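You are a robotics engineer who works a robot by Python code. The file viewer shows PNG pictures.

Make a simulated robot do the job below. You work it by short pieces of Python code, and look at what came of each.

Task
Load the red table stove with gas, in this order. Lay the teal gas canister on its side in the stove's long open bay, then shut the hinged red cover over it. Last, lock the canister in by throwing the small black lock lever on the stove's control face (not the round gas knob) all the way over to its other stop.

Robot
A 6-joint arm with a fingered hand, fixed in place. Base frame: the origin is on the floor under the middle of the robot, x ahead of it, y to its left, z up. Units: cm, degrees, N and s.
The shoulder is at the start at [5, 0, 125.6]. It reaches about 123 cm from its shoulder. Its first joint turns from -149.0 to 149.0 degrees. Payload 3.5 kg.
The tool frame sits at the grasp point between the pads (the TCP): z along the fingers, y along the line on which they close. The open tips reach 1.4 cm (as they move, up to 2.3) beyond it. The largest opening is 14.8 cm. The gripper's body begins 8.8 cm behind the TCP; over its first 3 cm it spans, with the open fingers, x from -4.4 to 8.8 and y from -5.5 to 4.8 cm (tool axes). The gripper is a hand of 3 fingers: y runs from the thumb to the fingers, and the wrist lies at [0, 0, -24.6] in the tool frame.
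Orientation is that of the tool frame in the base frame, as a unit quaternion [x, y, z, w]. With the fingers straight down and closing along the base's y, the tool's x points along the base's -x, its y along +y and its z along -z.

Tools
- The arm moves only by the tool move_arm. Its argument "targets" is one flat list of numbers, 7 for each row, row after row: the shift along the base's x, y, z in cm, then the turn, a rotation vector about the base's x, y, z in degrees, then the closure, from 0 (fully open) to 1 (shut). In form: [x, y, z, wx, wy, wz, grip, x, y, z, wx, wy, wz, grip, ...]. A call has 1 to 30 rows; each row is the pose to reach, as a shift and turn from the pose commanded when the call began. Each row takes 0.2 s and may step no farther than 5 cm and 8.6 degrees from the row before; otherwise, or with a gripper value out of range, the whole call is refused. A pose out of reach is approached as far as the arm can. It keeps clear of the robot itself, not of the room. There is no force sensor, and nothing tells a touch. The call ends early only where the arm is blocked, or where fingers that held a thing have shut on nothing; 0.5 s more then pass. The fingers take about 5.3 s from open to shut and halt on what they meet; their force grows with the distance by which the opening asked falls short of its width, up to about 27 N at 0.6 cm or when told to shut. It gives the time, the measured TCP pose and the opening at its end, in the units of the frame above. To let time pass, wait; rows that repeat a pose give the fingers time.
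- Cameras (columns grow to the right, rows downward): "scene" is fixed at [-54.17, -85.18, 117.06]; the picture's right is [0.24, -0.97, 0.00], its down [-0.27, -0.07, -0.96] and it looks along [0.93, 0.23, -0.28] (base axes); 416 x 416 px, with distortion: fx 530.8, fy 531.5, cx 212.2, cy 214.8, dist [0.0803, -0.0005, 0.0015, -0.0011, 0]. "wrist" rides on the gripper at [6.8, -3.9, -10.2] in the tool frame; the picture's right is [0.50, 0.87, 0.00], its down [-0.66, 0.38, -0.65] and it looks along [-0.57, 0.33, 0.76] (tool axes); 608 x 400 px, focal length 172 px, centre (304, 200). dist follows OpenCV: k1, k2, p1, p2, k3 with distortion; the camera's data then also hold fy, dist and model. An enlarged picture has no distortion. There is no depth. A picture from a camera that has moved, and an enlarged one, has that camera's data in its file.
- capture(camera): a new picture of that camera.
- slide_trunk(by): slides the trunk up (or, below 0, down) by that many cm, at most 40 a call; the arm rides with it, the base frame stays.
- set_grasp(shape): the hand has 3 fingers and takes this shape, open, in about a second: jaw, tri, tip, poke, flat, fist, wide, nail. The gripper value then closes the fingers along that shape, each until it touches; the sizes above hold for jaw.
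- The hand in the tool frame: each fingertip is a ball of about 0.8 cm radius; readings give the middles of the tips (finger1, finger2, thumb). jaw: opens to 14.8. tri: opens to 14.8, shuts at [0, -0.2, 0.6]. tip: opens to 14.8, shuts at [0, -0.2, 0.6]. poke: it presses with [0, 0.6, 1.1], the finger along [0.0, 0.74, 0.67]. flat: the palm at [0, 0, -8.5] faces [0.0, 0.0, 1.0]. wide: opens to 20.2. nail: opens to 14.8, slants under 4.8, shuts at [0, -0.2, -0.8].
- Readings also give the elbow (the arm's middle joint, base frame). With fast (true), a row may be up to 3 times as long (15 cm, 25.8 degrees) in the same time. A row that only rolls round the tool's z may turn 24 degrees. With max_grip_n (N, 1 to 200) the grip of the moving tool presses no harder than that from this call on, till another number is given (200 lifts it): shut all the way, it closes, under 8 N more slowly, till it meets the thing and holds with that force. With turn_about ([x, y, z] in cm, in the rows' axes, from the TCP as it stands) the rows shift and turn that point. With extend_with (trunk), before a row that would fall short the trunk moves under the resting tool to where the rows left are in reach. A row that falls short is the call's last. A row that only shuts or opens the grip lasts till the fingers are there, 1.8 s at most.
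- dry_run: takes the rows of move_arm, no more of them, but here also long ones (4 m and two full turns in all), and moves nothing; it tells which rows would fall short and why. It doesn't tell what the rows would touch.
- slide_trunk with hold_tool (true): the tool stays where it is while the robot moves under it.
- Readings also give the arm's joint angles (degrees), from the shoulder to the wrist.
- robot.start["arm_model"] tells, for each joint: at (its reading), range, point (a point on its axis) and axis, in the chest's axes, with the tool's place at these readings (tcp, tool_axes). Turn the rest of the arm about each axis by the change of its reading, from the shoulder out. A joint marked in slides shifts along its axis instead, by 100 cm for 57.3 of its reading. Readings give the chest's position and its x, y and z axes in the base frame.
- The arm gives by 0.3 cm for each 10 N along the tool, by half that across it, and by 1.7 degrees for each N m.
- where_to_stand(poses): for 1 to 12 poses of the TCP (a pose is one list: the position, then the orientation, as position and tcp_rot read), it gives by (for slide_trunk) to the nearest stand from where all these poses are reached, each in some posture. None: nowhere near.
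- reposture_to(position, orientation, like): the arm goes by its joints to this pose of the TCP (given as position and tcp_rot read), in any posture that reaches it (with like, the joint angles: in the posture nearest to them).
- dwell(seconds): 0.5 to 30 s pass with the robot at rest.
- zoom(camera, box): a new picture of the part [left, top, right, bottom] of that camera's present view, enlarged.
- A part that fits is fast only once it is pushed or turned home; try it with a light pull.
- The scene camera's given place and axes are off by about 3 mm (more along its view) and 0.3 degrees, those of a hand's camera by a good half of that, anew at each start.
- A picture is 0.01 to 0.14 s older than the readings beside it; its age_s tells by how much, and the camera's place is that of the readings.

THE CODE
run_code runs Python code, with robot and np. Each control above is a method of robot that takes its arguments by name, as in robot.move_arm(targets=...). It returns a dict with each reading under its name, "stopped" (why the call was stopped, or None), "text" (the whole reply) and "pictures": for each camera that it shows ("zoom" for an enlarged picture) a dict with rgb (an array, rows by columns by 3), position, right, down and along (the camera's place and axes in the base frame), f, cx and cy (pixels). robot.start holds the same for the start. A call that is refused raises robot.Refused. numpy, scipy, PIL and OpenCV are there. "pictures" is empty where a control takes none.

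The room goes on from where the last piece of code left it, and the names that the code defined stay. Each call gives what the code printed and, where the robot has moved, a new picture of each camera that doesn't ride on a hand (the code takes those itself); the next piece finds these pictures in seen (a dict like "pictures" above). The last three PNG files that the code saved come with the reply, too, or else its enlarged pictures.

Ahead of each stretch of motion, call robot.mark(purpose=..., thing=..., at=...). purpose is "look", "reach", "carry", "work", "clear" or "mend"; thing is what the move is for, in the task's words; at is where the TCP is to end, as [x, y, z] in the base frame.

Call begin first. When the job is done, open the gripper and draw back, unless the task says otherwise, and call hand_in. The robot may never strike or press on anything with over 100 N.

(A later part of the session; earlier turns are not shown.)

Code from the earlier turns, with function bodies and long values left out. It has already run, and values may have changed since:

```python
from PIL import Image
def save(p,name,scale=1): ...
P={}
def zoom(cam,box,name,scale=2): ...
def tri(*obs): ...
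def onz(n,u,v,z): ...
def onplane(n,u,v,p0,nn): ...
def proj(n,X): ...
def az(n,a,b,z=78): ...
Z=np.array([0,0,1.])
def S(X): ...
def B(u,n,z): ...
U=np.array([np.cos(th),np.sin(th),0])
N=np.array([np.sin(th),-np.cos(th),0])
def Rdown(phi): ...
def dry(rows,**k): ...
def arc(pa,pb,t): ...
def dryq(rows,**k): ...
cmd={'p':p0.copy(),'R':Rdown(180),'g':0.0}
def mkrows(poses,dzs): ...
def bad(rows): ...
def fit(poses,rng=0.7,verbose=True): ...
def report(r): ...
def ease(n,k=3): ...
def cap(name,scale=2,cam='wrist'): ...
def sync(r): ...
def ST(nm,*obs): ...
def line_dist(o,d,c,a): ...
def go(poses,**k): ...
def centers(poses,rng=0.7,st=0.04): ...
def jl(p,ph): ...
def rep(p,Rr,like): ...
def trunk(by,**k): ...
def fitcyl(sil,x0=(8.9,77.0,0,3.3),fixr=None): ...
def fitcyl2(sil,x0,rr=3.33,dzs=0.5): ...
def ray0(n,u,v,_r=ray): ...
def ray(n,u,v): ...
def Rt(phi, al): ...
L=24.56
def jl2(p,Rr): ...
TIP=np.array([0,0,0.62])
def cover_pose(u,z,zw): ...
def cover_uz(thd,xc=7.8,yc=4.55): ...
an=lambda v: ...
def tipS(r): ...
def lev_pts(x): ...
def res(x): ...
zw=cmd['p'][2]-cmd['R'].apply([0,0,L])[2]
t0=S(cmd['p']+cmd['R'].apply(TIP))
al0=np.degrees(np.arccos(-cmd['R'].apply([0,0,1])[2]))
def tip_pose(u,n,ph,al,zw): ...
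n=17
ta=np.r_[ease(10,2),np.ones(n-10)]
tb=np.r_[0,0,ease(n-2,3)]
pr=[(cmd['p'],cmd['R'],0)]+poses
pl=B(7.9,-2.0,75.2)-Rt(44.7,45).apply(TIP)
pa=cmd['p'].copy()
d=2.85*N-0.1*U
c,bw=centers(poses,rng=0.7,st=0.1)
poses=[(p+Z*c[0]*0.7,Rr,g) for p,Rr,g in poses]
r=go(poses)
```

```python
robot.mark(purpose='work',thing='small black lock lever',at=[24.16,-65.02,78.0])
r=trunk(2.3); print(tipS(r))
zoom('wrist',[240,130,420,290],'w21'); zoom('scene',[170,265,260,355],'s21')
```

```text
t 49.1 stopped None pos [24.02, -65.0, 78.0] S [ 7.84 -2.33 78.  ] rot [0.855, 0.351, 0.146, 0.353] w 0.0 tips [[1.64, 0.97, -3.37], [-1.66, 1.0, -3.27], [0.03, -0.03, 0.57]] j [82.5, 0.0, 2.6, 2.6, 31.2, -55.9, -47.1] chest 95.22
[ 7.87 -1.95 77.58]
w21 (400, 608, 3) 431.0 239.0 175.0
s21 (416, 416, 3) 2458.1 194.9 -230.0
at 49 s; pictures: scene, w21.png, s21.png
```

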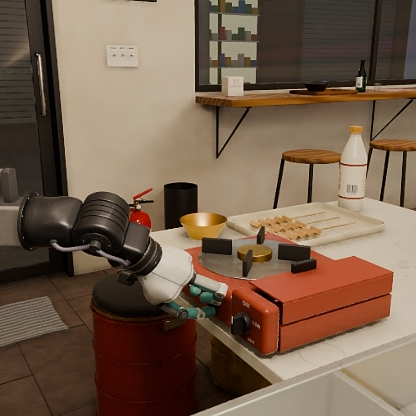

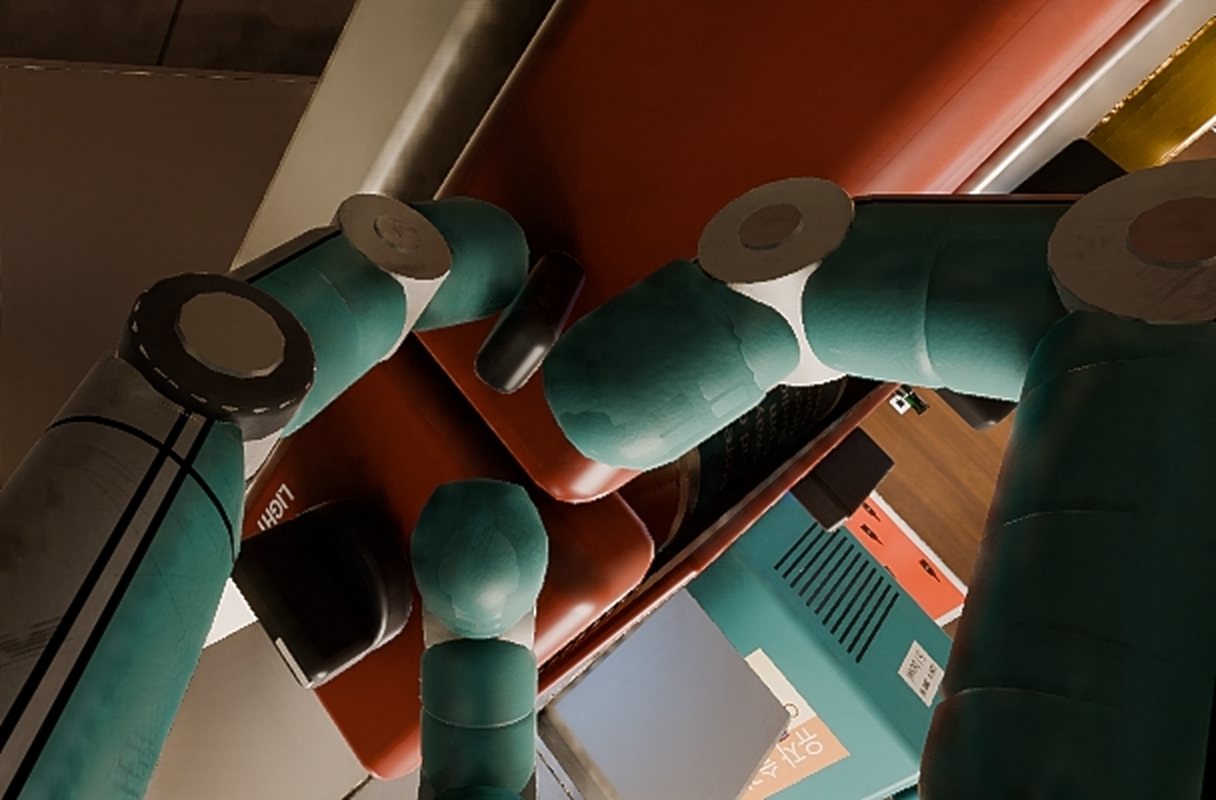

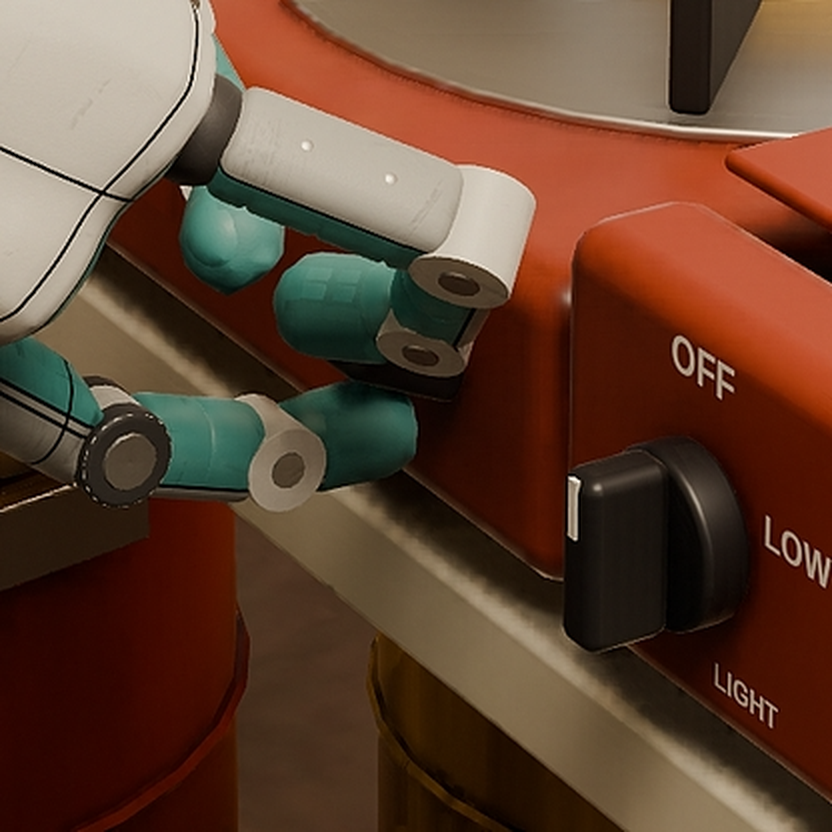

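```python
print('tip now',S(onplane('w21',497,368,B(7.92,0,0),U)),'root side',S(onplane('w21',566,266,B(8.6,0,0),U)),'tip before',S(onplane('w20',520,370,B(7.92,0,0),U)))
zoom('wrist',[285,165,345,215],'w21b'); zoom('scene',[195,290,230,325],'s21b')
r=trunk(0.3); print(tipS(r))
zoom('wrist',[285,165,345,215],'w22b'); zoom('scene',[195,290,230,325],'s22b')
def pair(a,b,out,g=0.6):
    im=np.hstack([P[a]['rgb'],P[b]['rgb']]).astype(float); im=(255*(im/255)**g).astype('uint8'); Image.fromarray(im).resize((int(im.shape[1]*1.3),int(im.shape[0]*1.3)),Image.LANCZOS).save(out)
zoom('scene',[170,265,260,355],'s22')
pair('w21b','w22b','p1.png'); pair('s21b','s22b','p2.png')
```

```text
tip now [ 7.92 -3.23 79.12] root side [ 8.6  -1.03 78.18] tip before [ 7.92 -2.67 76.93]
w21b (400, 608, 3) 1379.3 216.0 280.0
s21b (416, 416, 3) 6326.6 204.5 -892.0
t 49.8 stopped None pos [24.21, -65.06, 78.04] S [ 7.93 -2.16 78.04] rot [0.855, 0.351, 0.146, 0.353] w 0.0 tips [[1.64, 0.97, -3.37], [-1.66, 1.0, -3.27], [0.02, -0.14, 0.66]] j [82.5, 0.0, 2.6, 2.6, 31.2, -55.9, -47.1] chest 95.44
[ 7.95 -1.79 77.47]
w22b (400, 608, 3) 1379.3 216.0 280.0
s22b (416, 416, 3) 6326.6 204.5 -892.0
s22 (416, 416, 3) 2458.1 194.9 -230.0
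at 50 s; pictures: scene, s22.png, p1.png, p2.png
```

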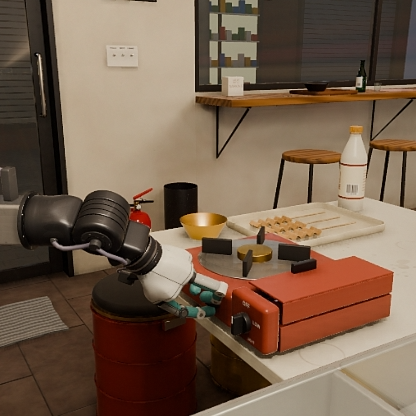

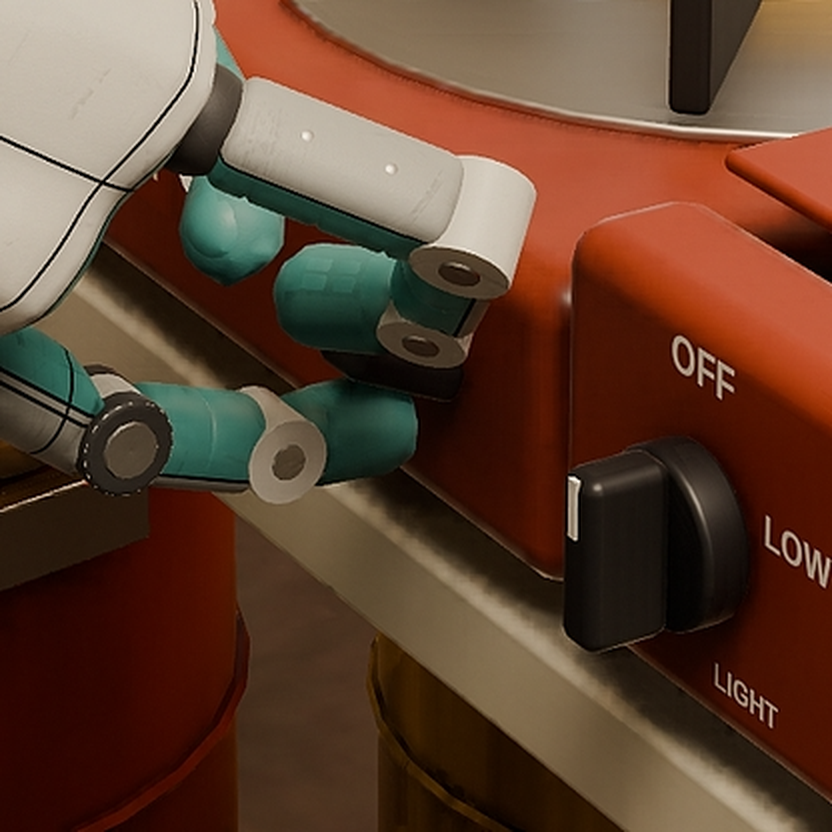

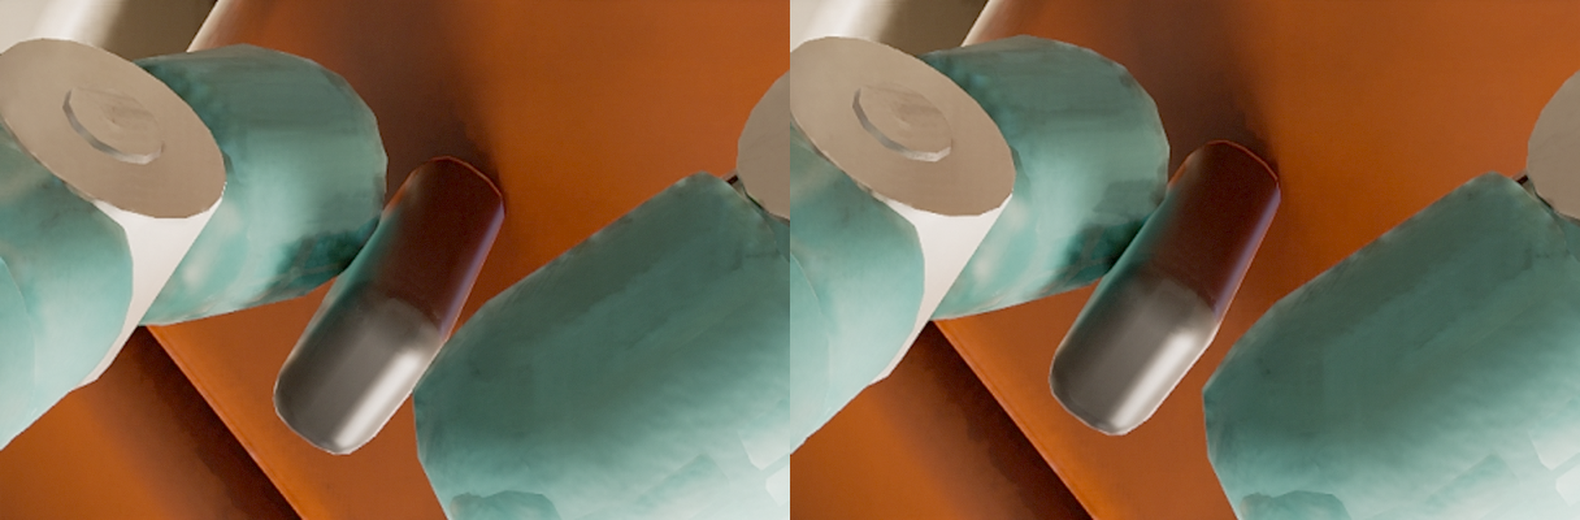

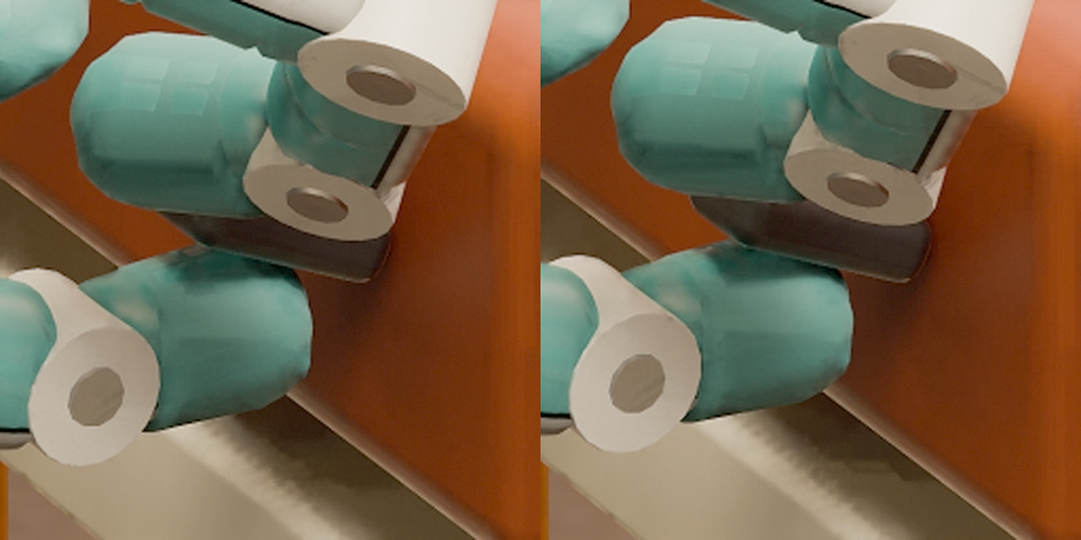

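```python
pa=cmd['p'].copy(); d=-9.5*N
poses=[(pa+d*t,cmd['R'],0) for t in ease(7,3)]
c,bw=centers(poses,rng=0.7,st=0.1); print(c,bw)
poses=[(p+Z*c[0]*0.7,Rr,g) for p,Rr,g in poses]
assert not np.isnan(c).any()
robot.mark(purpose='clear',thing='small black lock lever',at=[float(v) for v in poses[-1][0]])
r=go(poses); print(tipS(r))
cap('w23'); zoom('scene',[170,240,400,380],'s23'); zoom('scene',[195,292,230,327],'lv3'); pair('lv','lv3','p3.png',0.8)
```

```text
[-0.   -0.05 -0.   -0.    0.1   0.1   0.1 ] [0.7 0.6 0.7 0.7 0.7 0.7 0.7]
t 51.7 stopped None pos [17.64, -58.31, 78.24] S [  8.01 -11.57  78.24] rot [0.855, 0.352, 0.146, 0.353] w 0.0 tips [[1.64, 0.97, -3.37], [-1.66, 1.0, -3.27], [0.07, 0.07, 0.54]] j [89.5, 0.0, 0.6, 0.6, 35.0, -59.7, -54.1] chest 95.48
[  8.08 -11.14  77.91]
s23 (416, 416, 3) 967.2 76.8 36.4
lv3 (416, 416, 3) 6326.6 204.5 -915.4
at 52 s; pictures: scene, s23.png, lv3.png, p3.png
```

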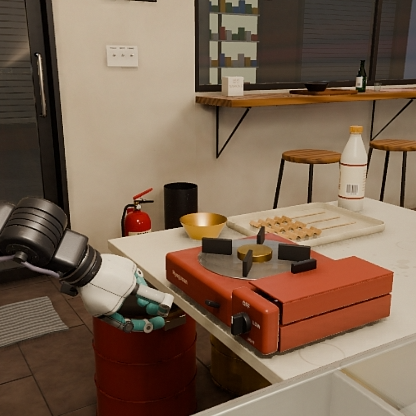

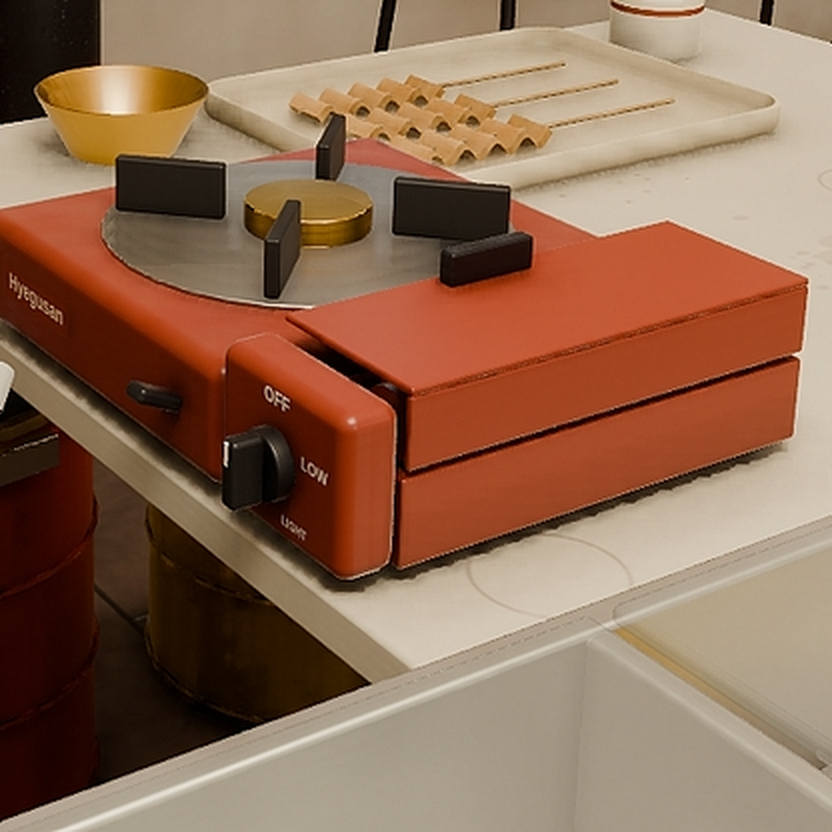

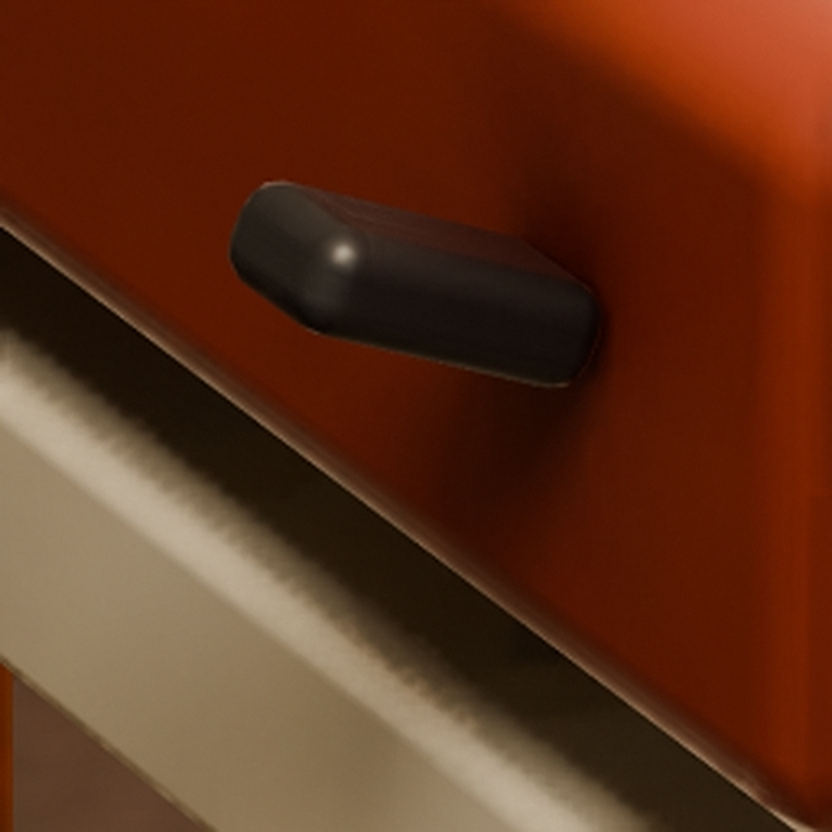

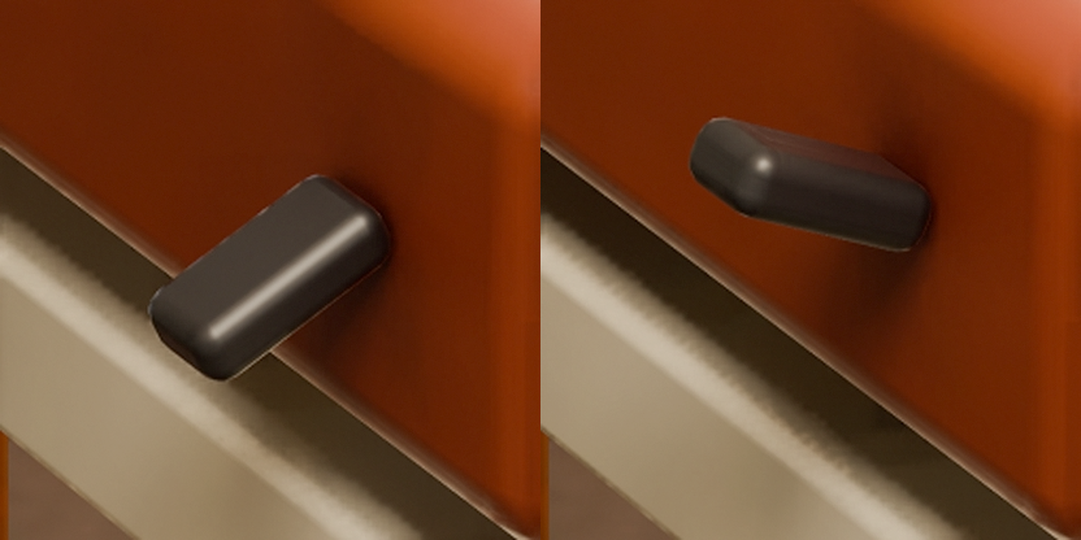

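```python
def slope(n_,a,b):
    A=S(onplane(n_,*a,B(7.3,0,0),U));Bb=S(onplane(n_,*b,B(7.3,0,0),U)); d=A-Bb; return round(np.degrees(np.arctan2(d[2],-d[1])),1)
s0,s1=slope('lv',(365,577),(570,421)),slope('lv3',(335,336),(540,385)); print('before',s0,'after',s1)
if abs(s0+s1)<5:
    robot.mark(purpose='clear',thing='red table stove',at=[17.6,-58.3,92.2])
    r=trunk(14)
    r=robot.set_grasp(shape='jaw'); report(r)
cap('w24'); zoom('scene',[150,190,410,390],'s24')
```

```text
before -25.0 after 25.3
t 53.8 stopped None pos [17.6, -58.37, 92.26] S [  7.94 -11.56  92.26] rot [0.854, 0.352, 0.146, 0.353] w 0.0 tips [[1.64, 0.97, -3.37], [-1.66, 1.0, -3.27], [0.07, 0.07, 0.54]] j [89.5, 0.0, 0.6, 0.6, 34.9, -59.7, -54.0] chest 109.53
t 54.7 stopped None pos [17.6, -58.38, 92.27] S [  7.93 -11.55  92.27] rot [0.855, 0.352, 0.146, 0.353] w 14.49 tips [[6.77, 3.93, 0.75], [-6.81, 4.04, 0.76], [0.04, -8.11, 0.63]] j [89.5, 0.0, 0.6, 0.6, 34.9, -59.7, -54.1] chest 109.53
s24 (416, 416, 3) 855.7 100.1 88.4
at 55 s; pictures: scene, w24.png, s24.png
```

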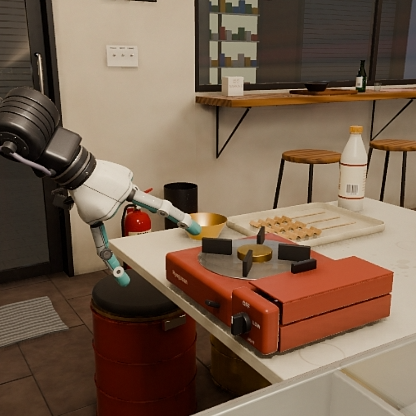

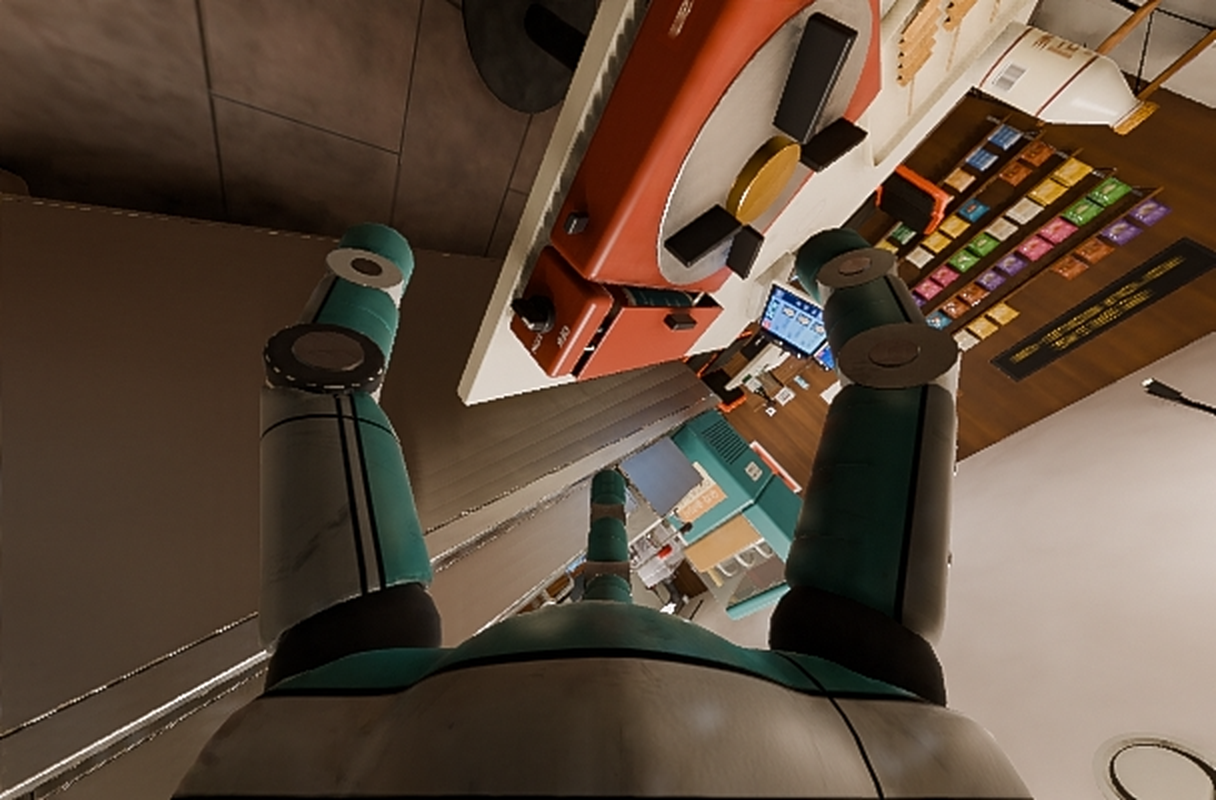

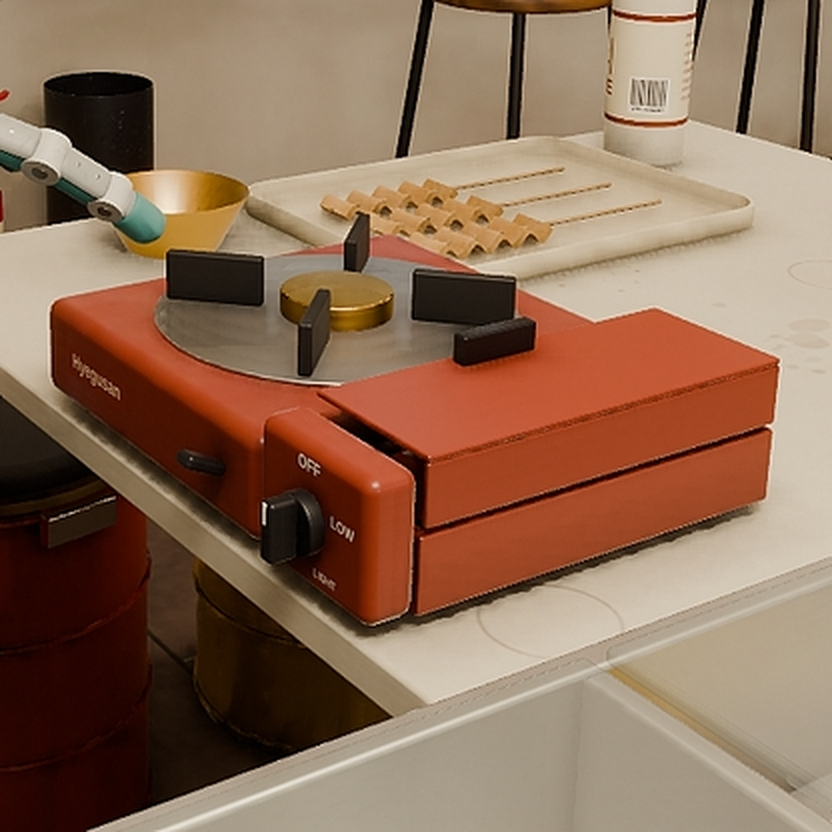

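Request:
hand_in()

```text
Handed in.
```

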